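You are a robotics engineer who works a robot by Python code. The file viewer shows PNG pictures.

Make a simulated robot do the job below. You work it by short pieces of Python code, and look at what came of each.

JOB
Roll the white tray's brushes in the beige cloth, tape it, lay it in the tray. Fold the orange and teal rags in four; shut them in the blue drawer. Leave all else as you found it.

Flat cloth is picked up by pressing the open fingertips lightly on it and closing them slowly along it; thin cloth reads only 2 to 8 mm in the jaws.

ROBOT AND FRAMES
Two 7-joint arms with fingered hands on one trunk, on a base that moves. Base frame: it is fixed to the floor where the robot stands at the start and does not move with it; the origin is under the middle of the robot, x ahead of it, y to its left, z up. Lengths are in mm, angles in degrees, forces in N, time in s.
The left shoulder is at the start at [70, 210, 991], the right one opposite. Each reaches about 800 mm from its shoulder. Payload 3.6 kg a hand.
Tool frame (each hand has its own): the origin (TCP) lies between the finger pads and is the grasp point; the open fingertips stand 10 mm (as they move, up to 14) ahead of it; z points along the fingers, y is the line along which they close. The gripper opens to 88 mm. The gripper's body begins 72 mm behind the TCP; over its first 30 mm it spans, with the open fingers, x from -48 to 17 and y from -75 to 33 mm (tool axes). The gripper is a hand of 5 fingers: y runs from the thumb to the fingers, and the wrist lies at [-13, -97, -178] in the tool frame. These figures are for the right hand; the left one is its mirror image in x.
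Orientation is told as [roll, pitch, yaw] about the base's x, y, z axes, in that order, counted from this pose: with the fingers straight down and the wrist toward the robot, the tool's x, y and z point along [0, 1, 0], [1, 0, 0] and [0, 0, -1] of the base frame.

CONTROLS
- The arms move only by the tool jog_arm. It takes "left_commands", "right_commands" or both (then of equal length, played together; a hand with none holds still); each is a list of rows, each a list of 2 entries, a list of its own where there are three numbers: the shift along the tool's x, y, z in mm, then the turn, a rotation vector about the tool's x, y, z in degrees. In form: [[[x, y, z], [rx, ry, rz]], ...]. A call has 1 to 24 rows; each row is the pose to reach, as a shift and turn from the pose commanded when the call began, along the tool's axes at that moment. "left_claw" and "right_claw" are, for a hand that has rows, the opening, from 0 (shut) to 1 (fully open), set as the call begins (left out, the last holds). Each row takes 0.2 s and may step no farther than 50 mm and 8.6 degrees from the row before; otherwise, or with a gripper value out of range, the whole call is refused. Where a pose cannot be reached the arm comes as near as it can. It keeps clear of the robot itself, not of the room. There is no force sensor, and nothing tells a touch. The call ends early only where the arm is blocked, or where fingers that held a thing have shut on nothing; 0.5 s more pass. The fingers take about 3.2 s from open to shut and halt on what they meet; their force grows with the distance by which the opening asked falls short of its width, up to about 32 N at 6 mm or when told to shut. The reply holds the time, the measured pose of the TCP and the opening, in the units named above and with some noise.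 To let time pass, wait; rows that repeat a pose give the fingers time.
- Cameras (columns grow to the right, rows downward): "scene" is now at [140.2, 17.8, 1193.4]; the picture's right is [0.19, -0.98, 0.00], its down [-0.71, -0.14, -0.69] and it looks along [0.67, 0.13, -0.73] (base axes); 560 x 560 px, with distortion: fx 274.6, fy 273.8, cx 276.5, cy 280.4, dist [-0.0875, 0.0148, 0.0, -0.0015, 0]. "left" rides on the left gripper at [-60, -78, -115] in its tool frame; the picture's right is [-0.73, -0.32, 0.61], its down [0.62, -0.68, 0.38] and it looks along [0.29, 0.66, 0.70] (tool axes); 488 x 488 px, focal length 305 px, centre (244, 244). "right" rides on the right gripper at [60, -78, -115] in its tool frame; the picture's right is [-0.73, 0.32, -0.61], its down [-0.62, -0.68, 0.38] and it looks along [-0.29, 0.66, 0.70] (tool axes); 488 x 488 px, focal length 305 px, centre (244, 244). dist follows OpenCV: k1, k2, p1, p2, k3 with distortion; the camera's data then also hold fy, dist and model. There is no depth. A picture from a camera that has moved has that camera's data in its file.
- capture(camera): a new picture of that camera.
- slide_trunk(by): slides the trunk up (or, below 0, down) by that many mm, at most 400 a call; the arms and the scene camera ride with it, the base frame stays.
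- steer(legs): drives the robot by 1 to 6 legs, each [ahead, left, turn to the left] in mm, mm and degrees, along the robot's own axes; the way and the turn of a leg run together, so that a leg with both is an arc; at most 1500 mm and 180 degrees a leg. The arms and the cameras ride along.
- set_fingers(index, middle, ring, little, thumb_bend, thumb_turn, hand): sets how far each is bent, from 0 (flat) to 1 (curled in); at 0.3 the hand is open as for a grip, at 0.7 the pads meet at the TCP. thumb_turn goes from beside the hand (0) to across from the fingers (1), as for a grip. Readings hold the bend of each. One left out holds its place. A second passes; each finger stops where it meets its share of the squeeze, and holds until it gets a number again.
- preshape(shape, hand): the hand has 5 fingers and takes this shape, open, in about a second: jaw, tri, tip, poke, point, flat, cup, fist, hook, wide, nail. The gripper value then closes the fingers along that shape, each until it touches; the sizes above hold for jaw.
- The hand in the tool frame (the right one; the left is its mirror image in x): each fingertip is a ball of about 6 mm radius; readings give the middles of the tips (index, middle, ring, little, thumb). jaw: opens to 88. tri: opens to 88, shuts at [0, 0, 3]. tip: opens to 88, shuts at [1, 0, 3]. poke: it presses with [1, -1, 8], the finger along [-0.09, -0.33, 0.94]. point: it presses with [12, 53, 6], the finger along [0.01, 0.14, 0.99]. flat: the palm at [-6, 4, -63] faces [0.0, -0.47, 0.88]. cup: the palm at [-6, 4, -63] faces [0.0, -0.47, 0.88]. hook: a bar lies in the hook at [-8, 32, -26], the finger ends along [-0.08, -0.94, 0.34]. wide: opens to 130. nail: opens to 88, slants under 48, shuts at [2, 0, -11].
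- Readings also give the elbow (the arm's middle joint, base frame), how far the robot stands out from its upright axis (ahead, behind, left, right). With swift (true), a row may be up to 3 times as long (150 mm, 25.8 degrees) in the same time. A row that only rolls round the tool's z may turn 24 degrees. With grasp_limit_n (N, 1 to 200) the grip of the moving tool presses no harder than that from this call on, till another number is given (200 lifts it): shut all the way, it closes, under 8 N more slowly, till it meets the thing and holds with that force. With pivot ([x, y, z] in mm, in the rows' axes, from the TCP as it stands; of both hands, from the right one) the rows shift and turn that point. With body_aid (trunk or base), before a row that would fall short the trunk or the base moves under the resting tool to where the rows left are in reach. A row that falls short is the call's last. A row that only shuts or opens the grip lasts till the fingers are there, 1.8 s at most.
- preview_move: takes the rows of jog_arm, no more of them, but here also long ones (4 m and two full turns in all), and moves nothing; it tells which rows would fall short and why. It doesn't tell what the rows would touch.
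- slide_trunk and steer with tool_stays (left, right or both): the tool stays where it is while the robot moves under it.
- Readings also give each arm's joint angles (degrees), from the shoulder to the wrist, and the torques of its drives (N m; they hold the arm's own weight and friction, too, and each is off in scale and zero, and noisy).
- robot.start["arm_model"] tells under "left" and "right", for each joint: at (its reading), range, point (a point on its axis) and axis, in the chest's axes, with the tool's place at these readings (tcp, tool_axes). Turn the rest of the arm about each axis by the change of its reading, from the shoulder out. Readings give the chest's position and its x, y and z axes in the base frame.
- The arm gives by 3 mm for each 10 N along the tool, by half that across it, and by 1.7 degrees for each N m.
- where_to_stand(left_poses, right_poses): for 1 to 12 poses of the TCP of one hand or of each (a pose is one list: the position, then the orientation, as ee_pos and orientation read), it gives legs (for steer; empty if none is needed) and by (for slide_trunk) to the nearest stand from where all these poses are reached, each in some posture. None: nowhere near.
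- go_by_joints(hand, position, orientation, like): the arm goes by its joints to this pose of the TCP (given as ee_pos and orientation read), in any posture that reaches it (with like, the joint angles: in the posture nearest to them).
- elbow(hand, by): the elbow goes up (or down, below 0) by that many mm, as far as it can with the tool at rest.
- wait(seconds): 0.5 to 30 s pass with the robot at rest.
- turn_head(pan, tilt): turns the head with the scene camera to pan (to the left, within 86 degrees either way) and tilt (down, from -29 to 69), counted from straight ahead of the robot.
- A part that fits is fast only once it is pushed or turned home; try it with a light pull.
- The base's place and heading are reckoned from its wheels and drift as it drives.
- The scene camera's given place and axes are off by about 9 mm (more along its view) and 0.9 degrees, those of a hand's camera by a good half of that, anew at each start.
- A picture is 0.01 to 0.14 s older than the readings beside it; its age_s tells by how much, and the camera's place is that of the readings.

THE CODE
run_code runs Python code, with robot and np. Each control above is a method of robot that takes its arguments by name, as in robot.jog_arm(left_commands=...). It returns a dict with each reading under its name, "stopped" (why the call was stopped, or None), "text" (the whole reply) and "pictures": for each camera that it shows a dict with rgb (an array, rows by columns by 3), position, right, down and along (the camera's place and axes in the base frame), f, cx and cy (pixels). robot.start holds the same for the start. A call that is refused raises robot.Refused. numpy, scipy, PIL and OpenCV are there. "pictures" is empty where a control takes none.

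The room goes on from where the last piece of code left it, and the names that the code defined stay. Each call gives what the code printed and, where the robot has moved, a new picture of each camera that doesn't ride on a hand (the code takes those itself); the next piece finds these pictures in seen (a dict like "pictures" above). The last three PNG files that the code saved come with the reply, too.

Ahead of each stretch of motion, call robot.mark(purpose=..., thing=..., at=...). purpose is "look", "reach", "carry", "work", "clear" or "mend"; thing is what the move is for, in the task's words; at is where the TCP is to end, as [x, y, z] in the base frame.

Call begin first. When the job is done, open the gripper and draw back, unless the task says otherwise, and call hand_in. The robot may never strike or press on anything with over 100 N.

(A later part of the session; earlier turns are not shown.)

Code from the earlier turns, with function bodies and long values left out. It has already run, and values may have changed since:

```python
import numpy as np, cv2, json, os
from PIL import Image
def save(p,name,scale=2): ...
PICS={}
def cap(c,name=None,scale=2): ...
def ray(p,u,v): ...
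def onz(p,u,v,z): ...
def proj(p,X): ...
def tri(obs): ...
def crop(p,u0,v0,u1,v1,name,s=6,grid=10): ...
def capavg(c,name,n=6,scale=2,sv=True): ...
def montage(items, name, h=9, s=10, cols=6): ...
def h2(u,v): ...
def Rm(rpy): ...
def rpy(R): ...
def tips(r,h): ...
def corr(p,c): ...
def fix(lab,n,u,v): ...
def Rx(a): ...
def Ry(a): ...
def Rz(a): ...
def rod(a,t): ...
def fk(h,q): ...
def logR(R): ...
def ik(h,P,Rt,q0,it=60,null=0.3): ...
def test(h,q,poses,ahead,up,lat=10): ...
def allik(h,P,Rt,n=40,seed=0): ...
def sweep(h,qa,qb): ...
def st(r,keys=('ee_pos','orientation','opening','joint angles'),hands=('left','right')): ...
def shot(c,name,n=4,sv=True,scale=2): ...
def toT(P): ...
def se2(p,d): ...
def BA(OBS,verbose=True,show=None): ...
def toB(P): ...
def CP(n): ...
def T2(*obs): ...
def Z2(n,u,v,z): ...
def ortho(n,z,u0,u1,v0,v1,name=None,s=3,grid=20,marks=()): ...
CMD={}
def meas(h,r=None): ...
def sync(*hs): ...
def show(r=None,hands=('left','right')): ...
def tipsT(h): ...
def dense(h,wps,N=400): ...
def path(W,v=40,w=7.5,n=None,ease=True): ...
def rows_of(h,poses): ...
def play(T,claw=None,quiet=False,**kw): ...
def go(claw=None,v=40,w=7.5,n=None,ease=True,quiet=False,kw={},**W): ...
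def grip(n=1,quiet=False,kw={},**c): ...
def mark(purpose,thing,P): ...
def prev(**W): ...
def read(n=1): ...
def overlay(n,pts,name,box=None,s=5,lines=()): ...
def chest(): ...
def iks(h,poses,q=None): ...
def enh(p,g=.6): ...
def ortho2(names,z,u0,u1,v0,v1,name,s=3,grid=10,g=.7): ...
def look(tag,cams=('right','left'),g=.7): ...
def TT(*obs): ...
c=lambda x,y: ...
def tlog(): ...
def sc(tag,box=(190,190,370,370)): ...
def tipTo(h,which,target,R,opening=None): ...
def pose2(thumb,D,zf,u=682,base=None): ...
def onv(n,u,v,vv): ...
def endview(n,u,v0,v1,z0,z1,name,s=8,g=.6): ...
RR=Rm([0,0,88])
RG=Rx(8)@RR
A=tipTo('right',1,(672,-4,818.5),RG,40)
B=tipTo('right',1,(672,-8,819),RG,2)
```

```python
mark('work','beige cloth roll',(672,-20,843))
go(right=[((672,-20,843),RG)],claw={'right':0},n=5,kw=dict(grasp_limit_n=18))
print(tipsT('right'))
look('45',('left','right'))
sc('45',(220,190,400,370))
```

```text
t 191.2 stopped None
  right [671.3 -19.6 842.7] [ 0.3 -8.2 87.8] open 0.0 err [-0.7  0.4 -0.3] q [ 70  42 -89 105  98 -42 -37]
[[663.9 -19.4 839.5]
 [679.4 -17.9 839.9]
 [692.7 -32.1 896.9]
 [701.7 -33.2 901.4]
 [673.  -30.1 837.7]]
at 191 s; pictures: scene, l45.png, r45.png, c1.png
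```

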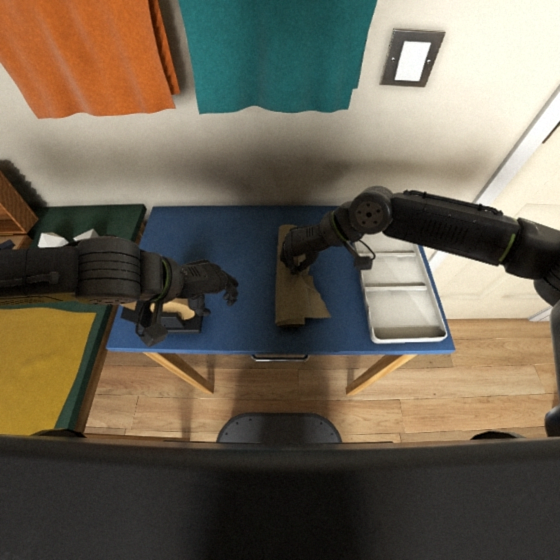

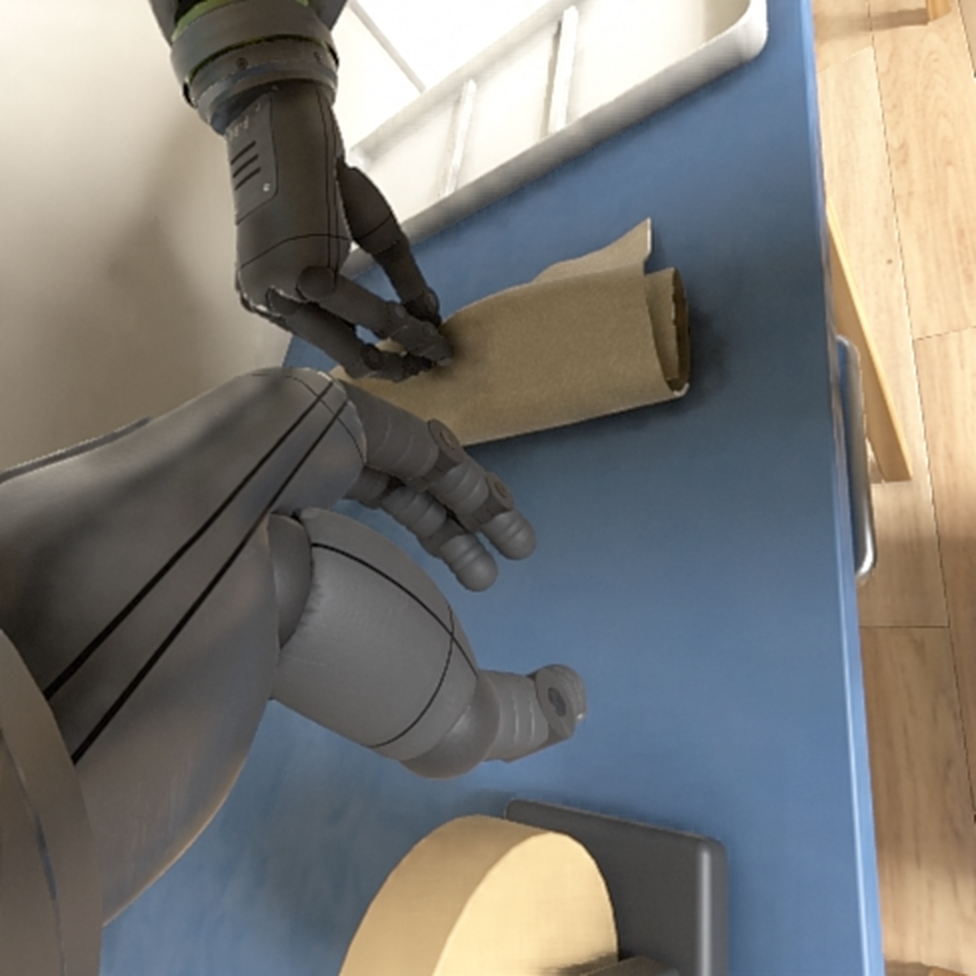

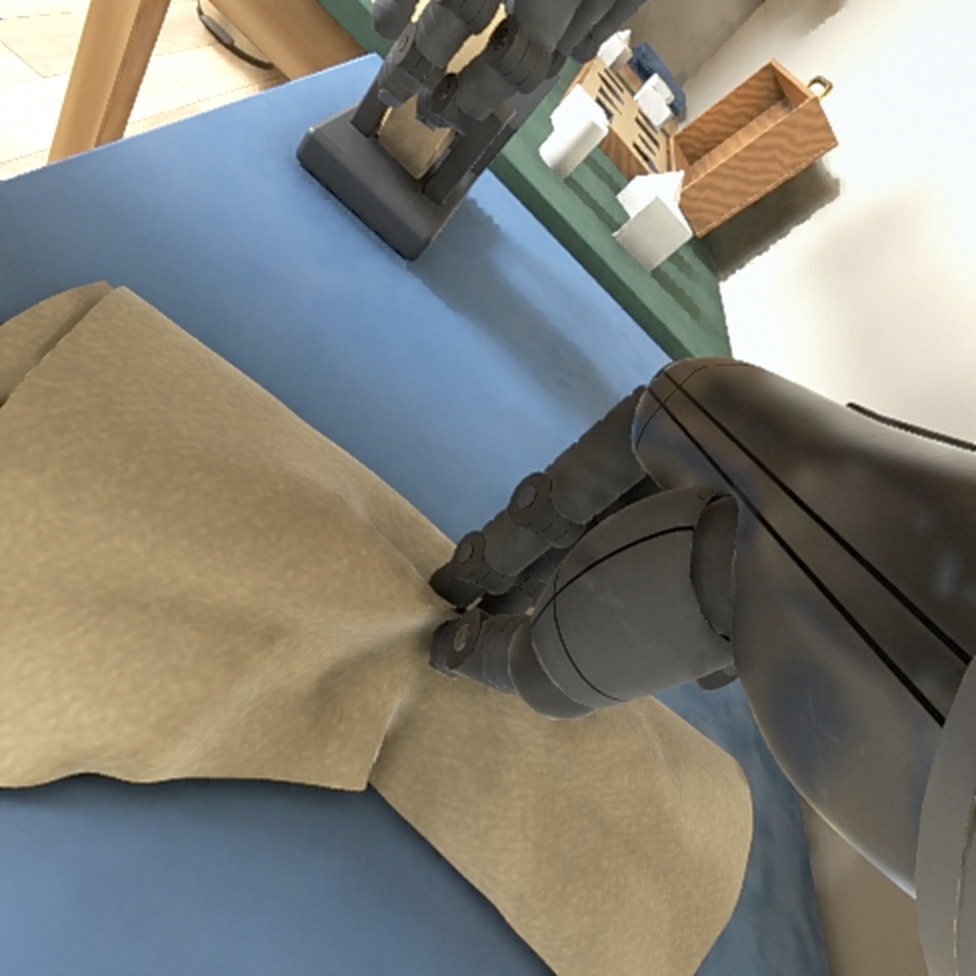

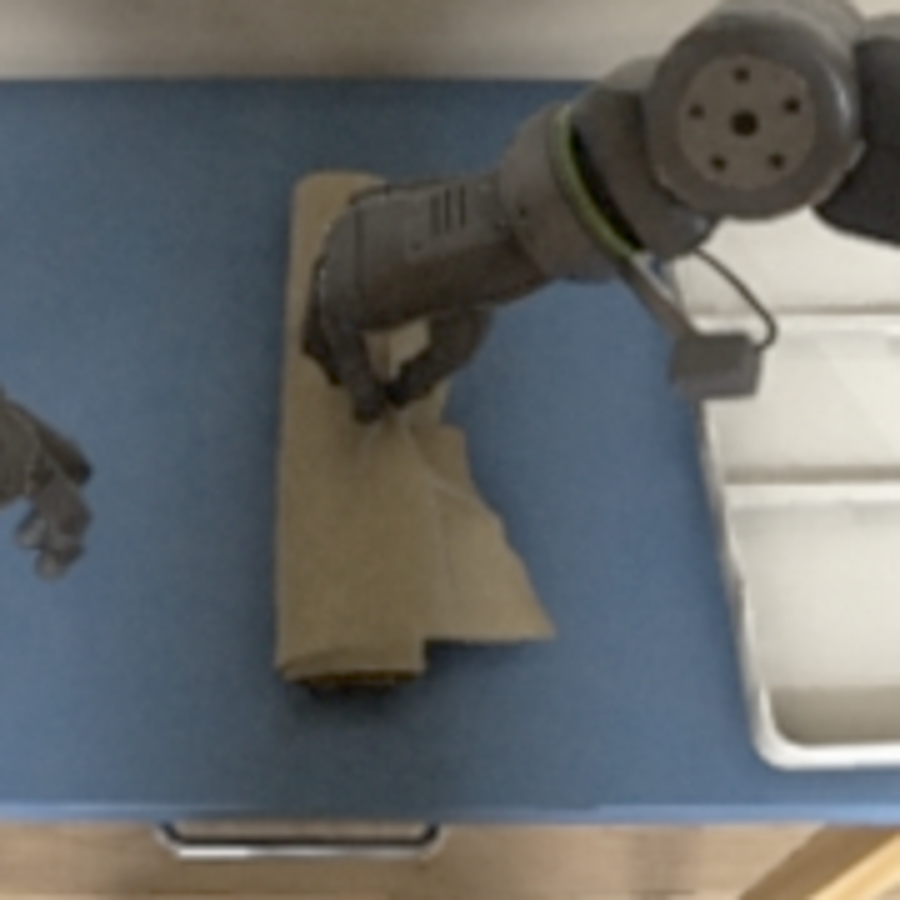

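```python
ims=[]
for n in ['l42','l44','l45']:
    im=Image.open(n+'.png').crop((540,180,740,440)).resize((600,780),Image.BICUBIC); ims.append(np.array(im))
Image.fromarray(np.hstack(ims)).save('m1.png')
ortho2(['l45','r45','s45'] if 's45' in PICS else ['l45','r45'],812,520,840,-110,60,'o1.png',s=3) if 'PICS' in globals() else ortho2(['l45','r45'],812,520,840,-110,60,'o1.png',s=3)
```

```text
at 191 s; pictures: m1.png, o1.png
```

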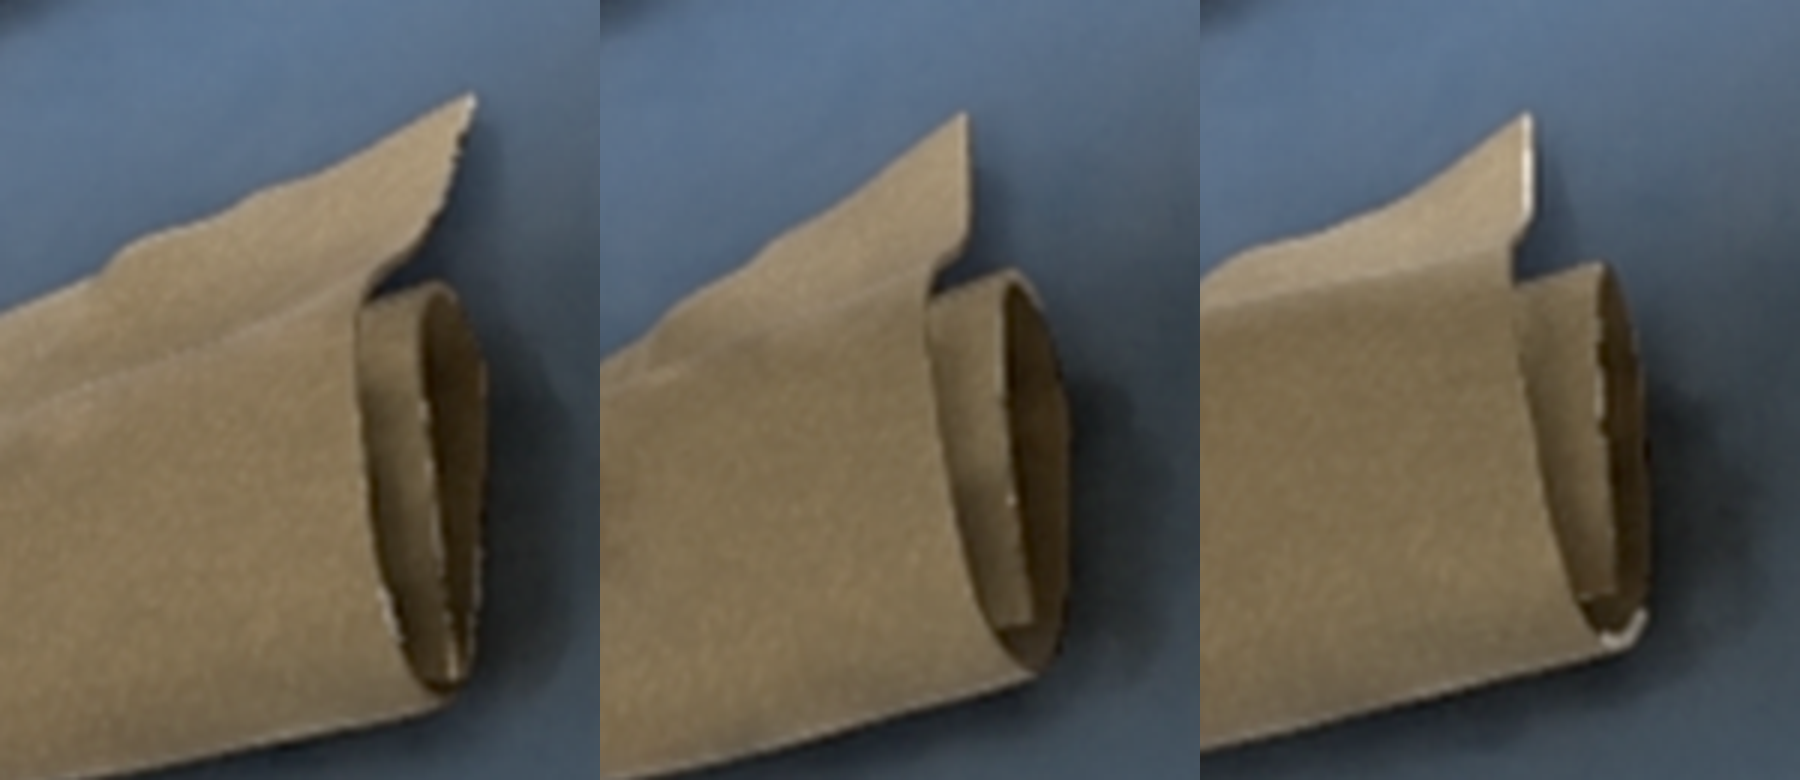

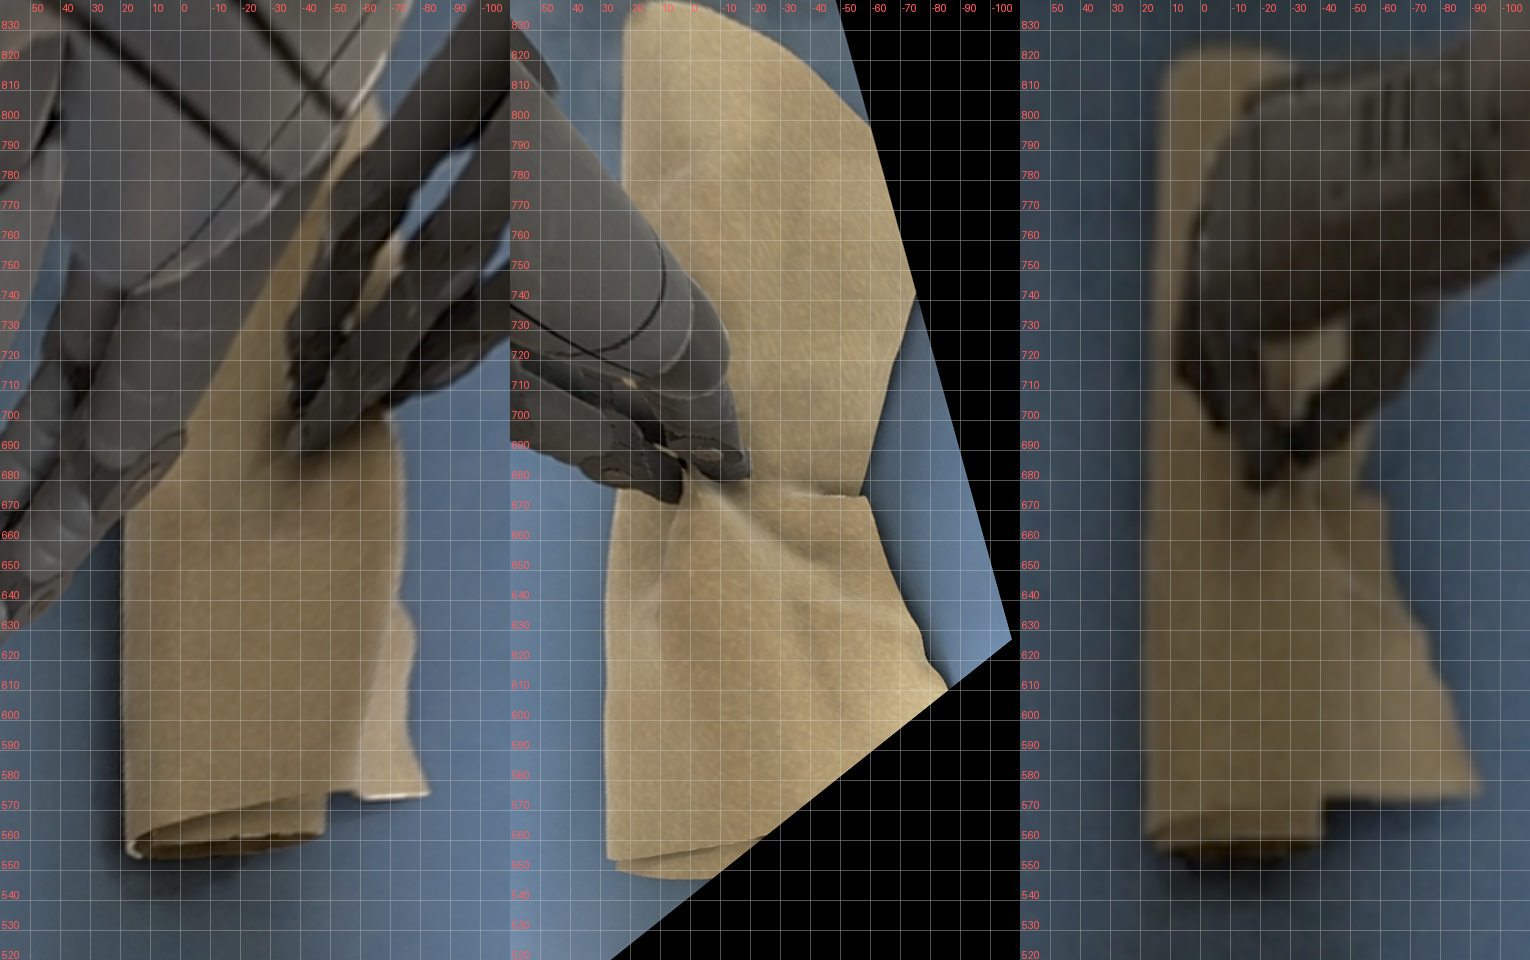

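```python
mark('work','beige cloth roll',(672,-26,860))
go(right=[((672,-26,860),RG)],claw={'right':0},n=4)
print(tipsT('right'))
look('46',('left','right'))
sc('46',(220,190,400,370))
```

```text
t 192.6 stopped None
  right [671.3 -25.7 859.6] [ 0.3 -8.2 87.8] open 0.0 err [-0.7  0.3 -0.4] q [ 71  44 -87 106  99 -44 -37]
[[663.9 -25.5 856.4]
 [679.3 -24.  856.8]
 [692.6 -38.2 913.8]
 [701.6 -39.3 918.3]
 [673.  -36.2 854.6]]
at 193 s; pictures: scene, l46.png, r46.png, c1.png
```

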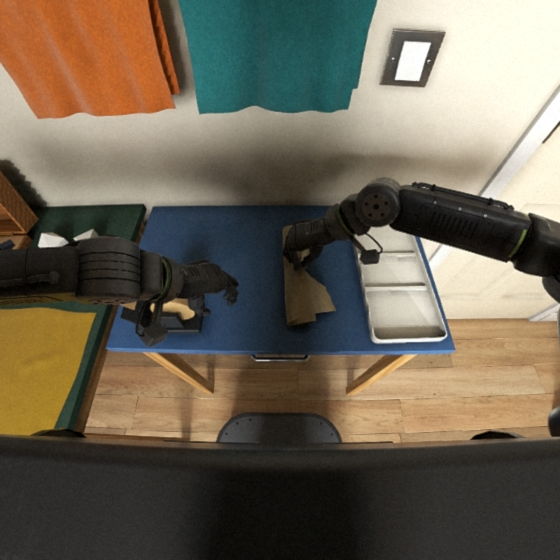

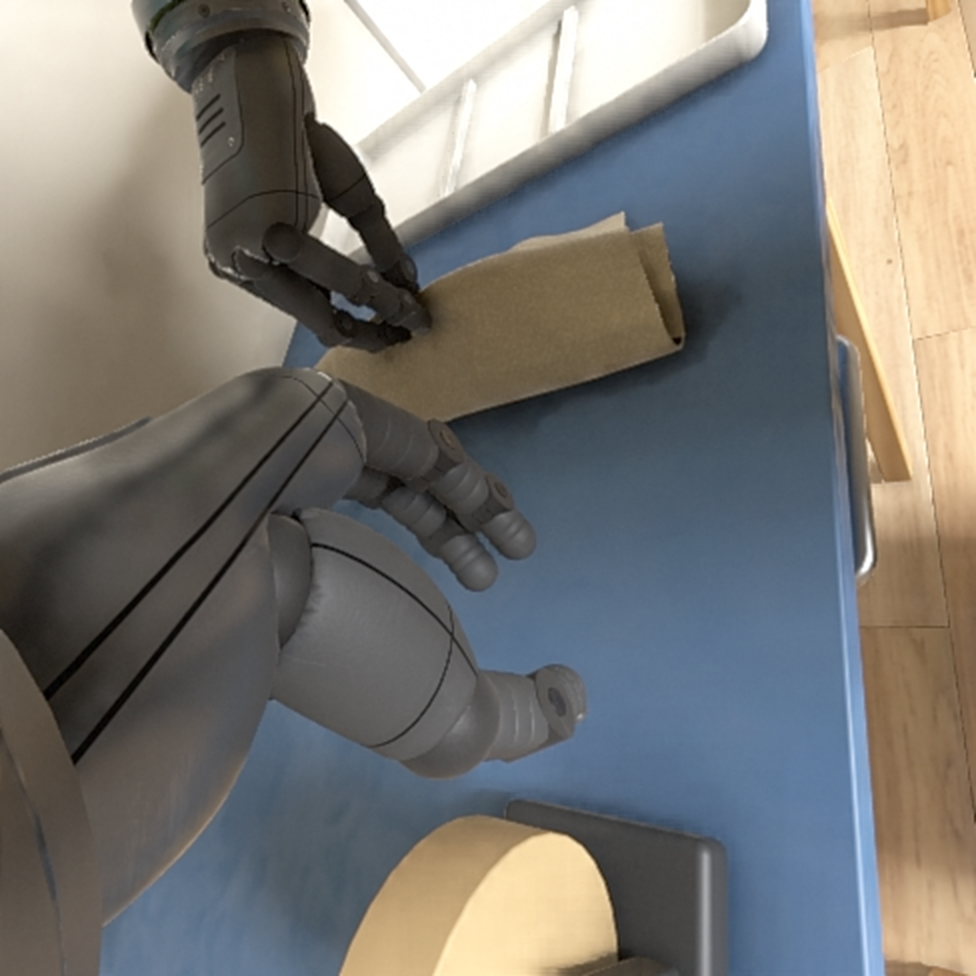

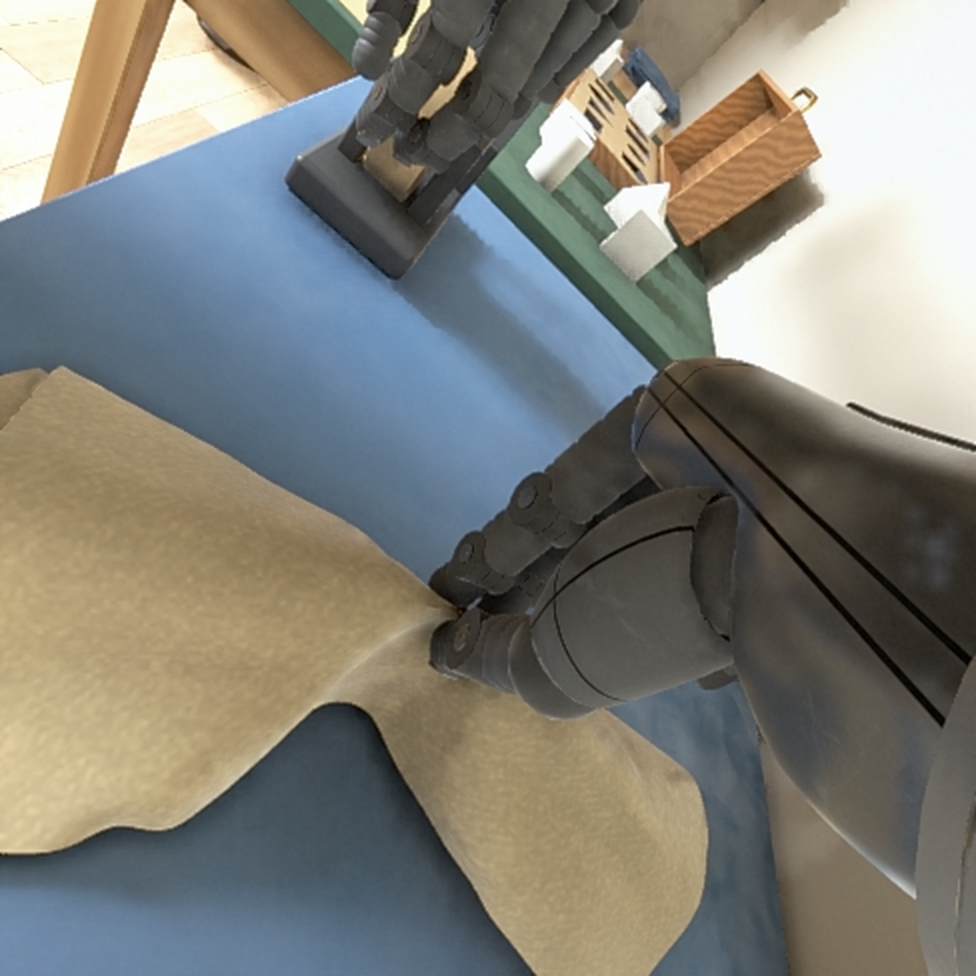

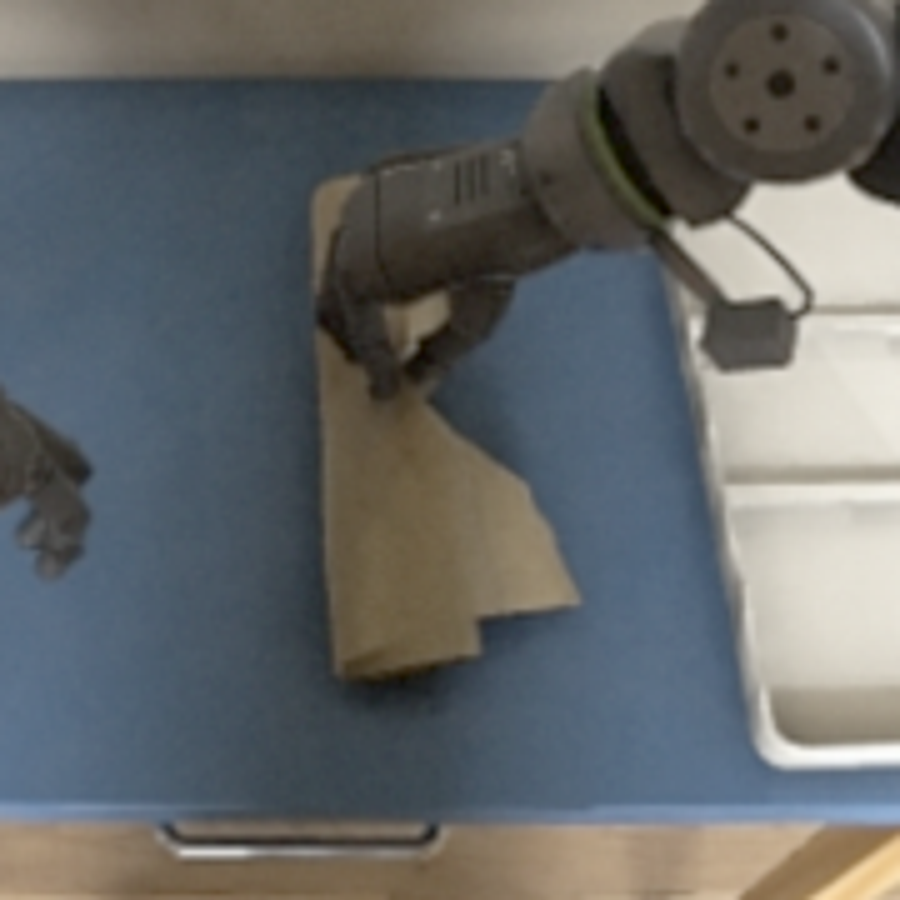

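```python
print(T2(('l46',682,345),('s46',576,651.2)))
print(T2(('l46',663,224),('s46',631.2,642)))
print(T2(('l46',624,212),('s46',671.2,621.2)))
ims=[]
for n in ['l46']:
    im=Image.open(n+'.png').crop((380,160,760,460)).resize((1140,900),Image.BICUBIC); ims.append(np.array(im))
Image.fromarray(np.hstack(ims)).save('m1.png')
ortho2(['l46','r46','s46'],820,520,840,-120,50,'o1.png',s=3)
```

```text
(array([558.3,  -7.7, 809.1]), [0.0, 0.0])
(array([562.2, -60.9, 824.1]), [0.1, 0.1])
(array([ 595.1, -107.1,  800.9]), [0.1, 0.1])
at 193 s; pictures: m1.png, o1.png
```

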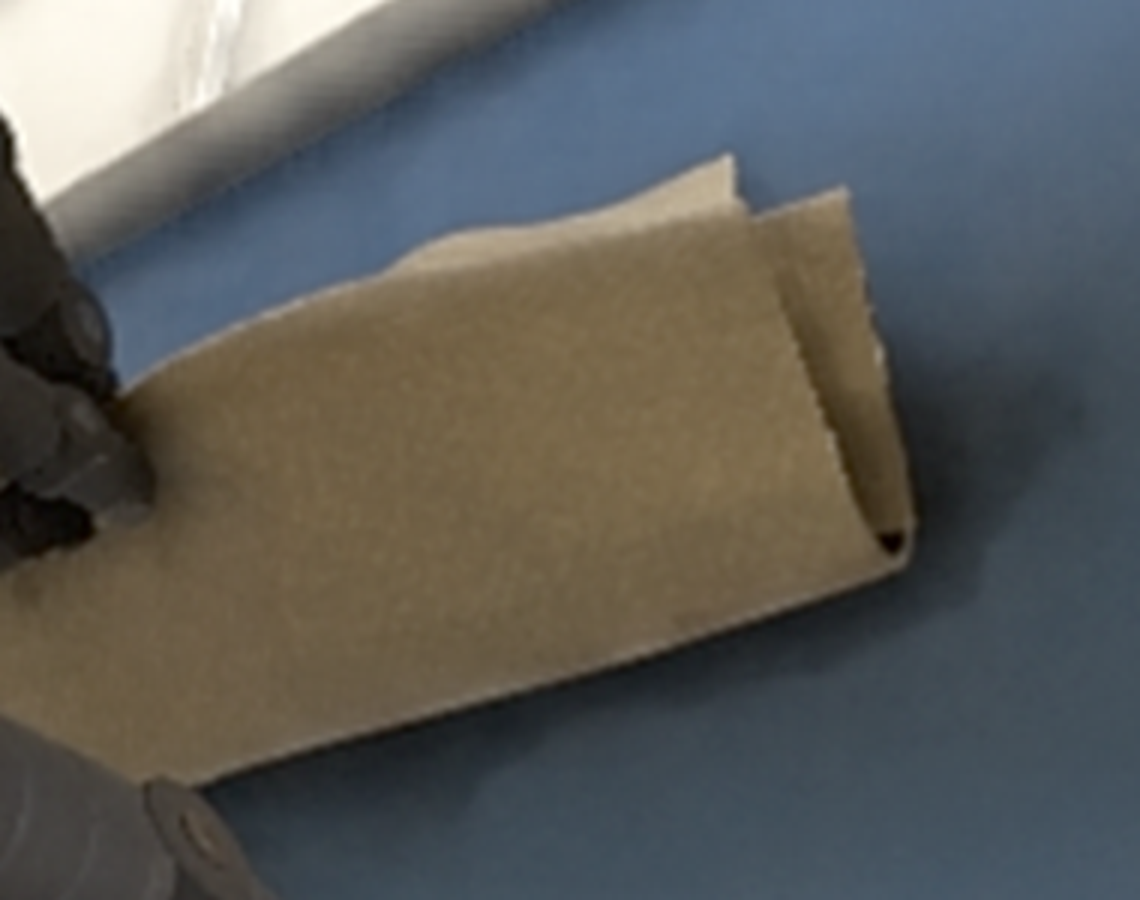

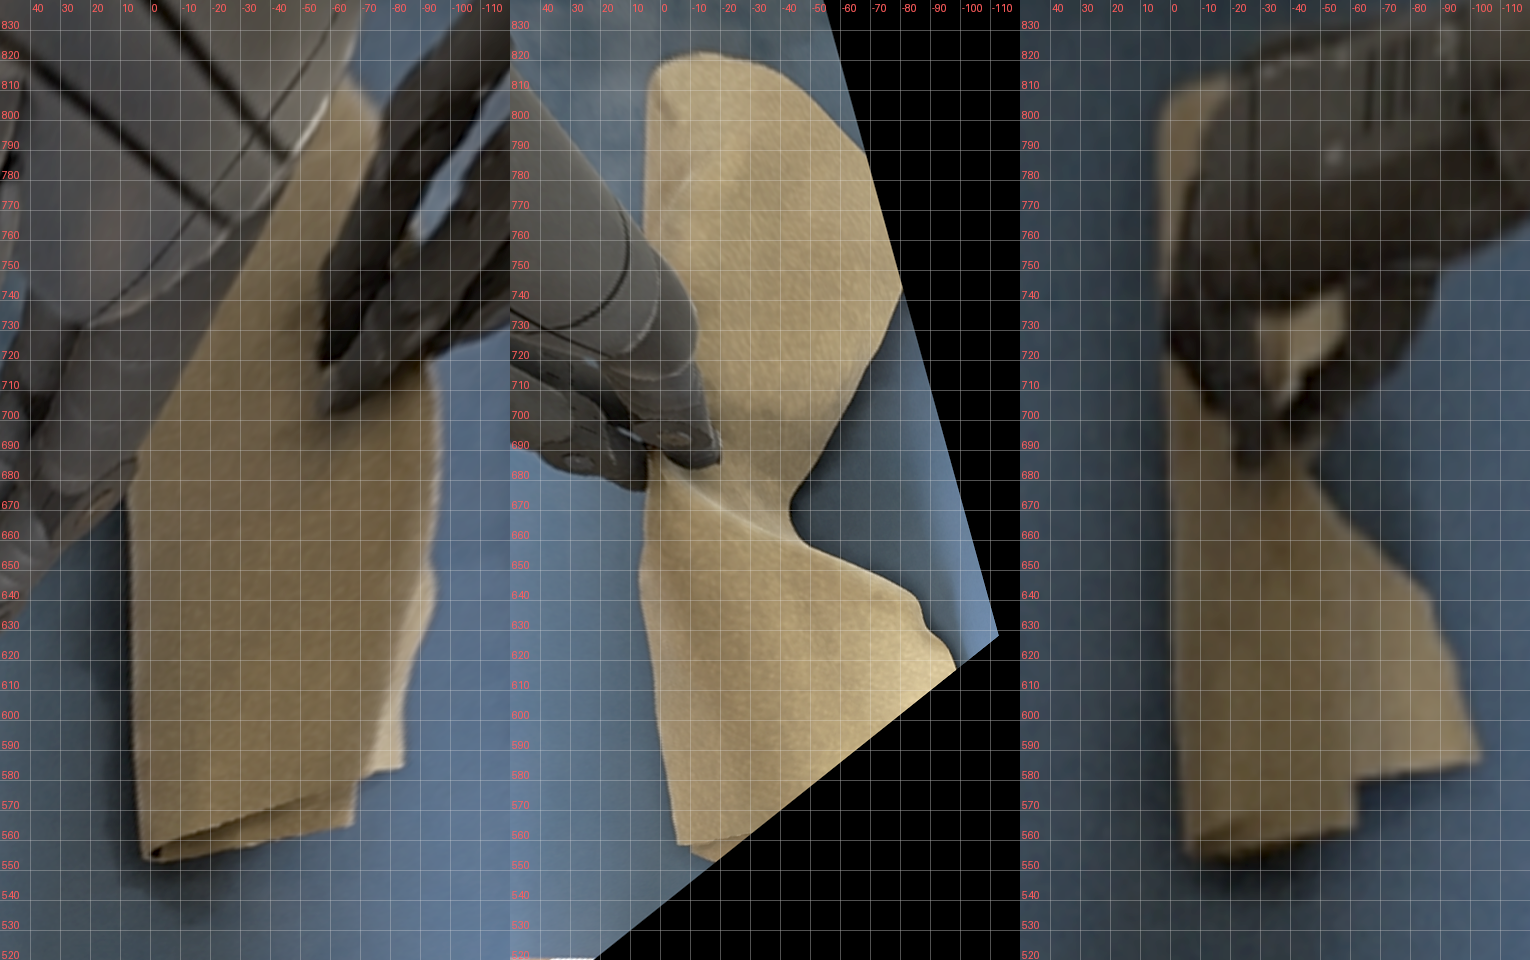

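```python
mark('work','beige cloth roll',(672,-12,833))
R1=Rx(-5)@RR; R2=Rx(-18)@RR
go(right=[((672,-42,874),RG),((672,-56,874),RG),((672,-54,858),RG),((672,-36,846),R1),((672,-12,833),R2)],claw={'right':0},n=18)
look('47',('left','right'))
sc('47',(220,190,400,370))
```

```text
t 196.9 stopped None
  right [671.6 -11.5 833.2] [-0.5 17.9 87.9] open 0.0 err [-0.4  0.5  0.2] q [ 81  28 -98 100  84 -61 -15]
at 197 s; pictures: scene, l47.png, r47.png, c1.png
```

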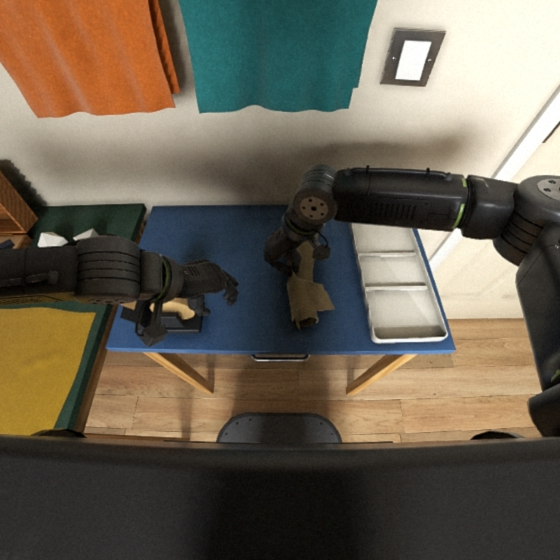

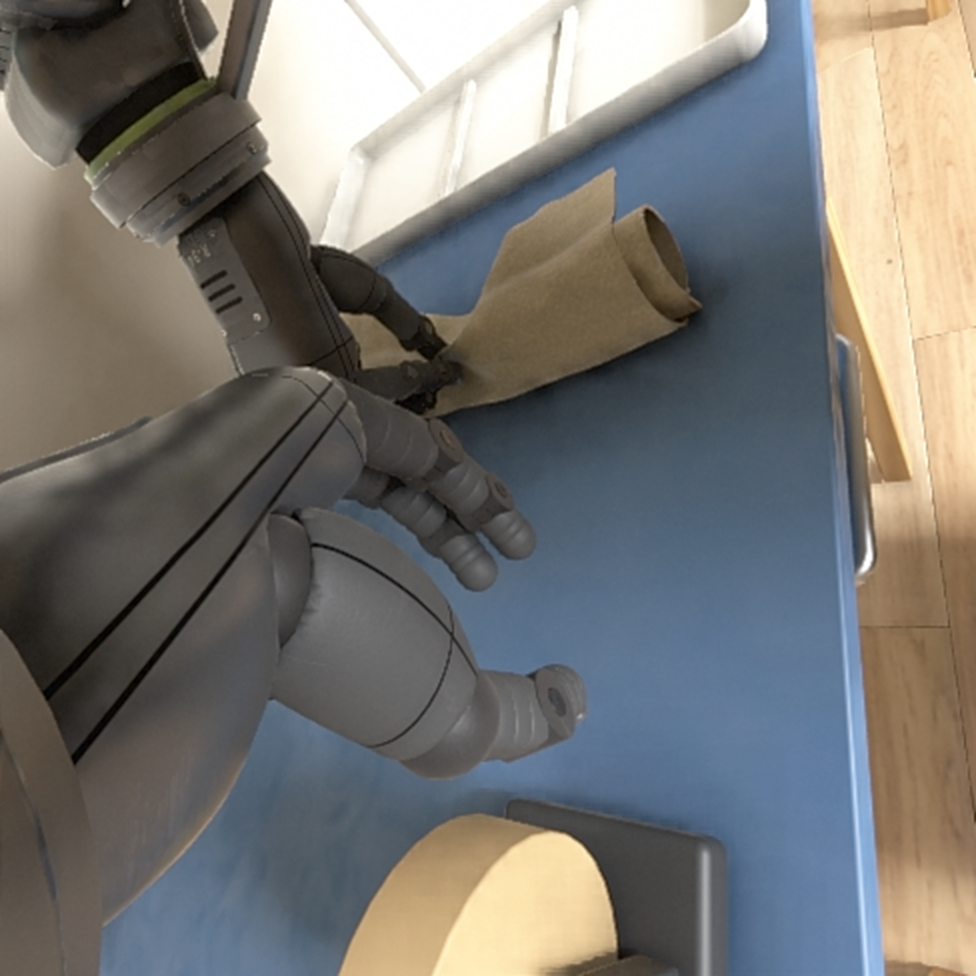

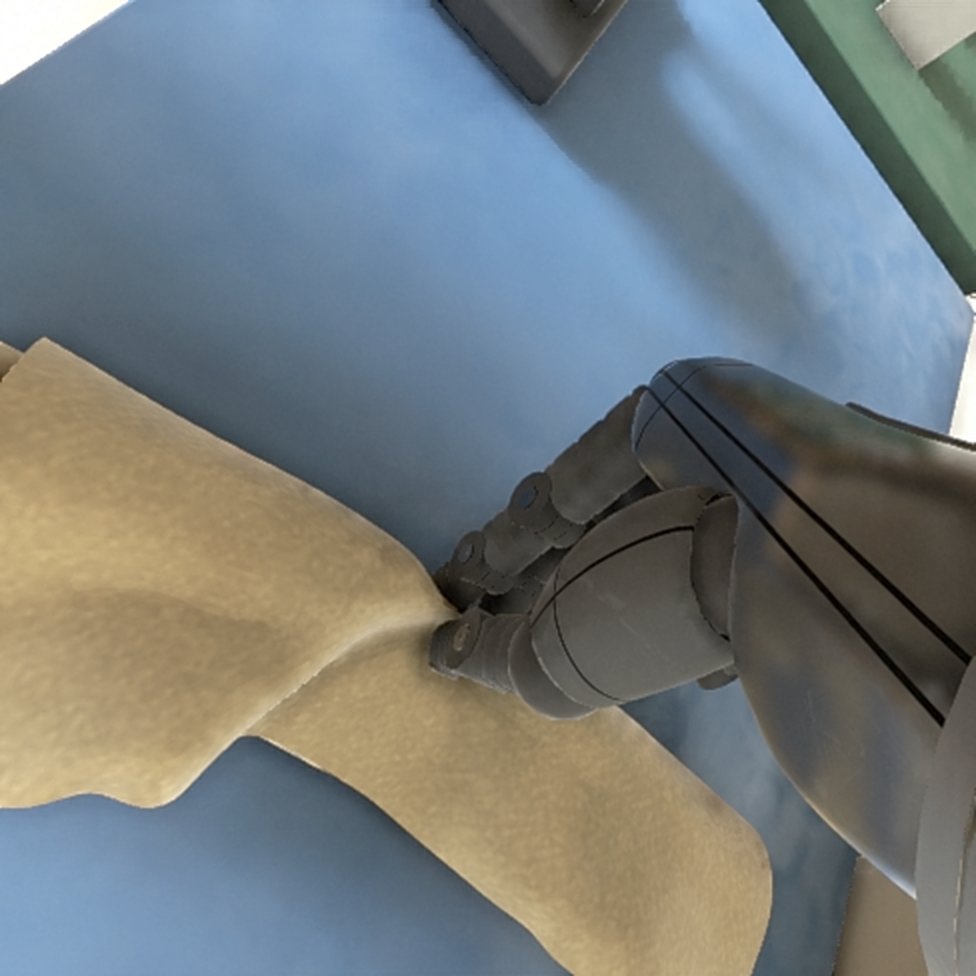

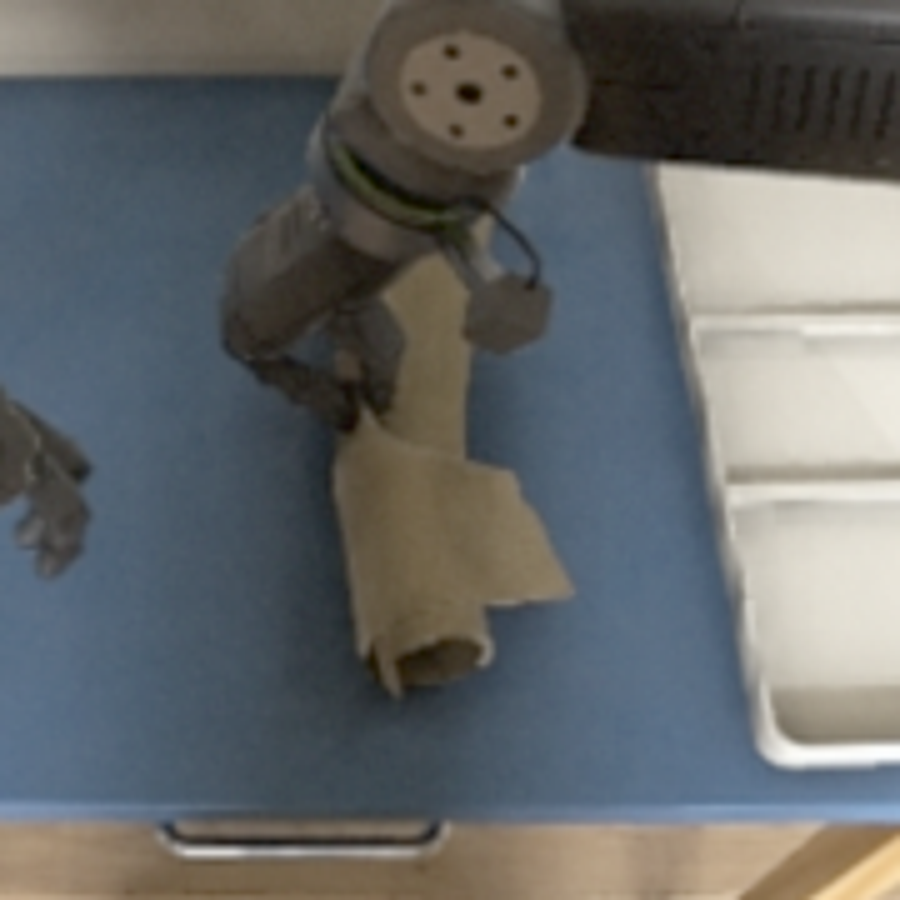

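```python
mark('clear','beige cloth roll',(672,-40,885))
go(right=[((672,-14,836),R2),((672,-22,850),R1),((672,-40,885),RG)],claw={'right':55},n=11,kw=dict(grasp_limit_n=200))
look('48',('left','right'))
sc('48',(220,190,400,370))
```

```text
t 199.7 stopped None
  right [671.8 -40.4 884.6] [ 0.3 -8.  87.8] open 57.8 err [-0.2 -0.4 -0.4] q [ 73  47 -86 108 102 -47 -37]
at 200 s; pictures: scene, l48.png, r48.png, c1.png
```

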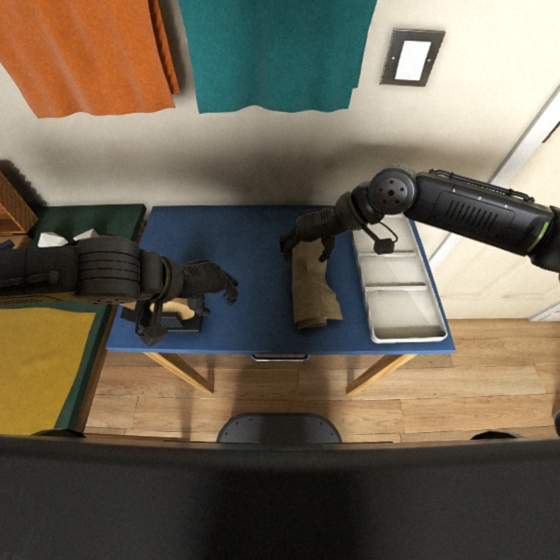

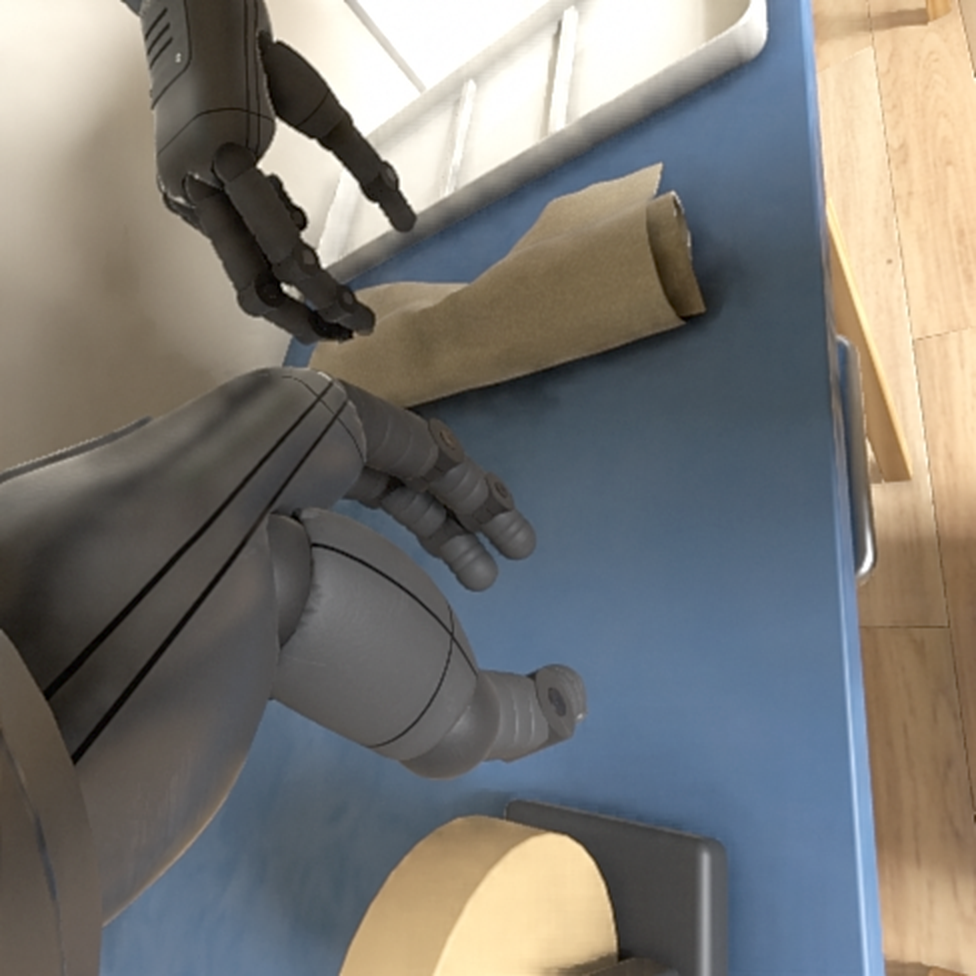

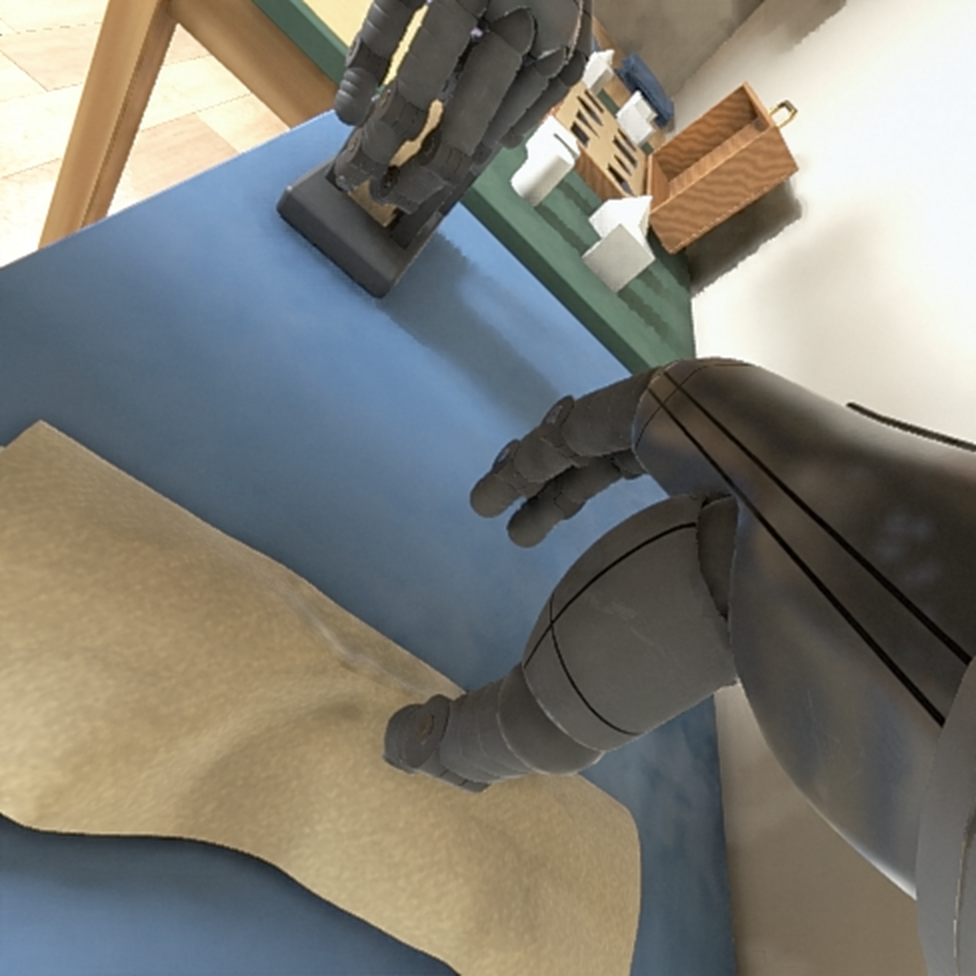

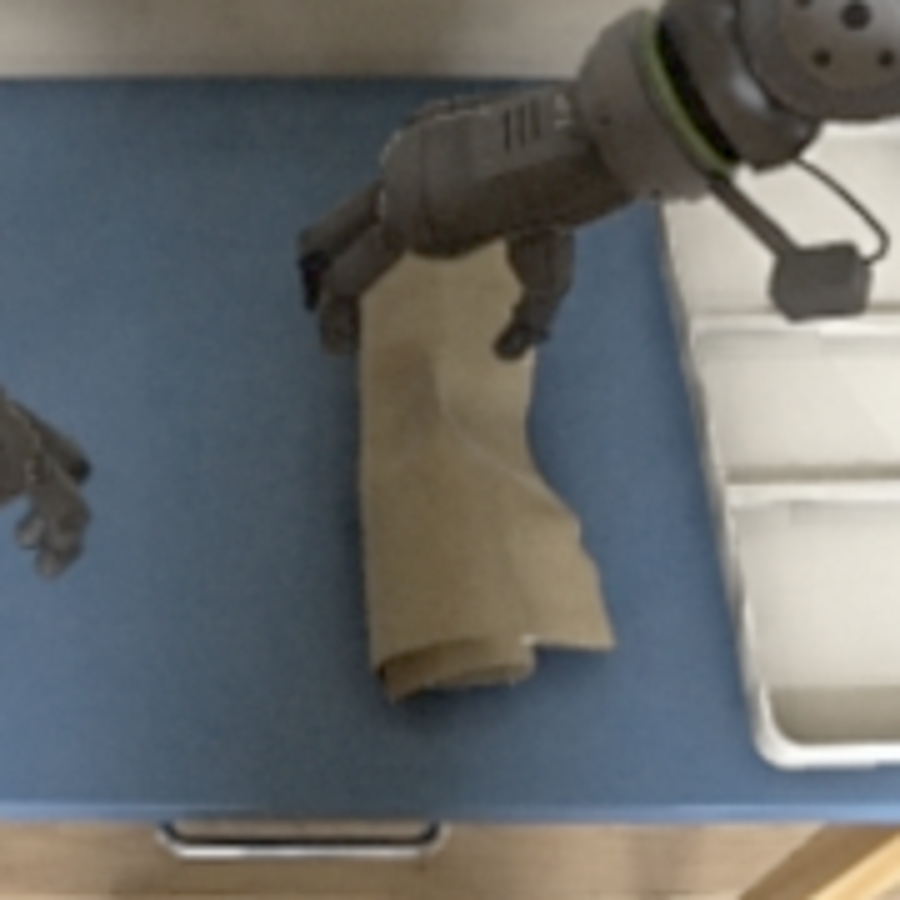

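```python
ortho2(['l48','r48','s48'],818,520,840,-130,20,'o1.png',s=3)
im=Image.open('l48.png').crop((300,140,760,440)).resize((1380,900),Image.BICUBIC); im.save('m1.png')
```

```text
at 200 s; pictures: o1.png, m1.png
```

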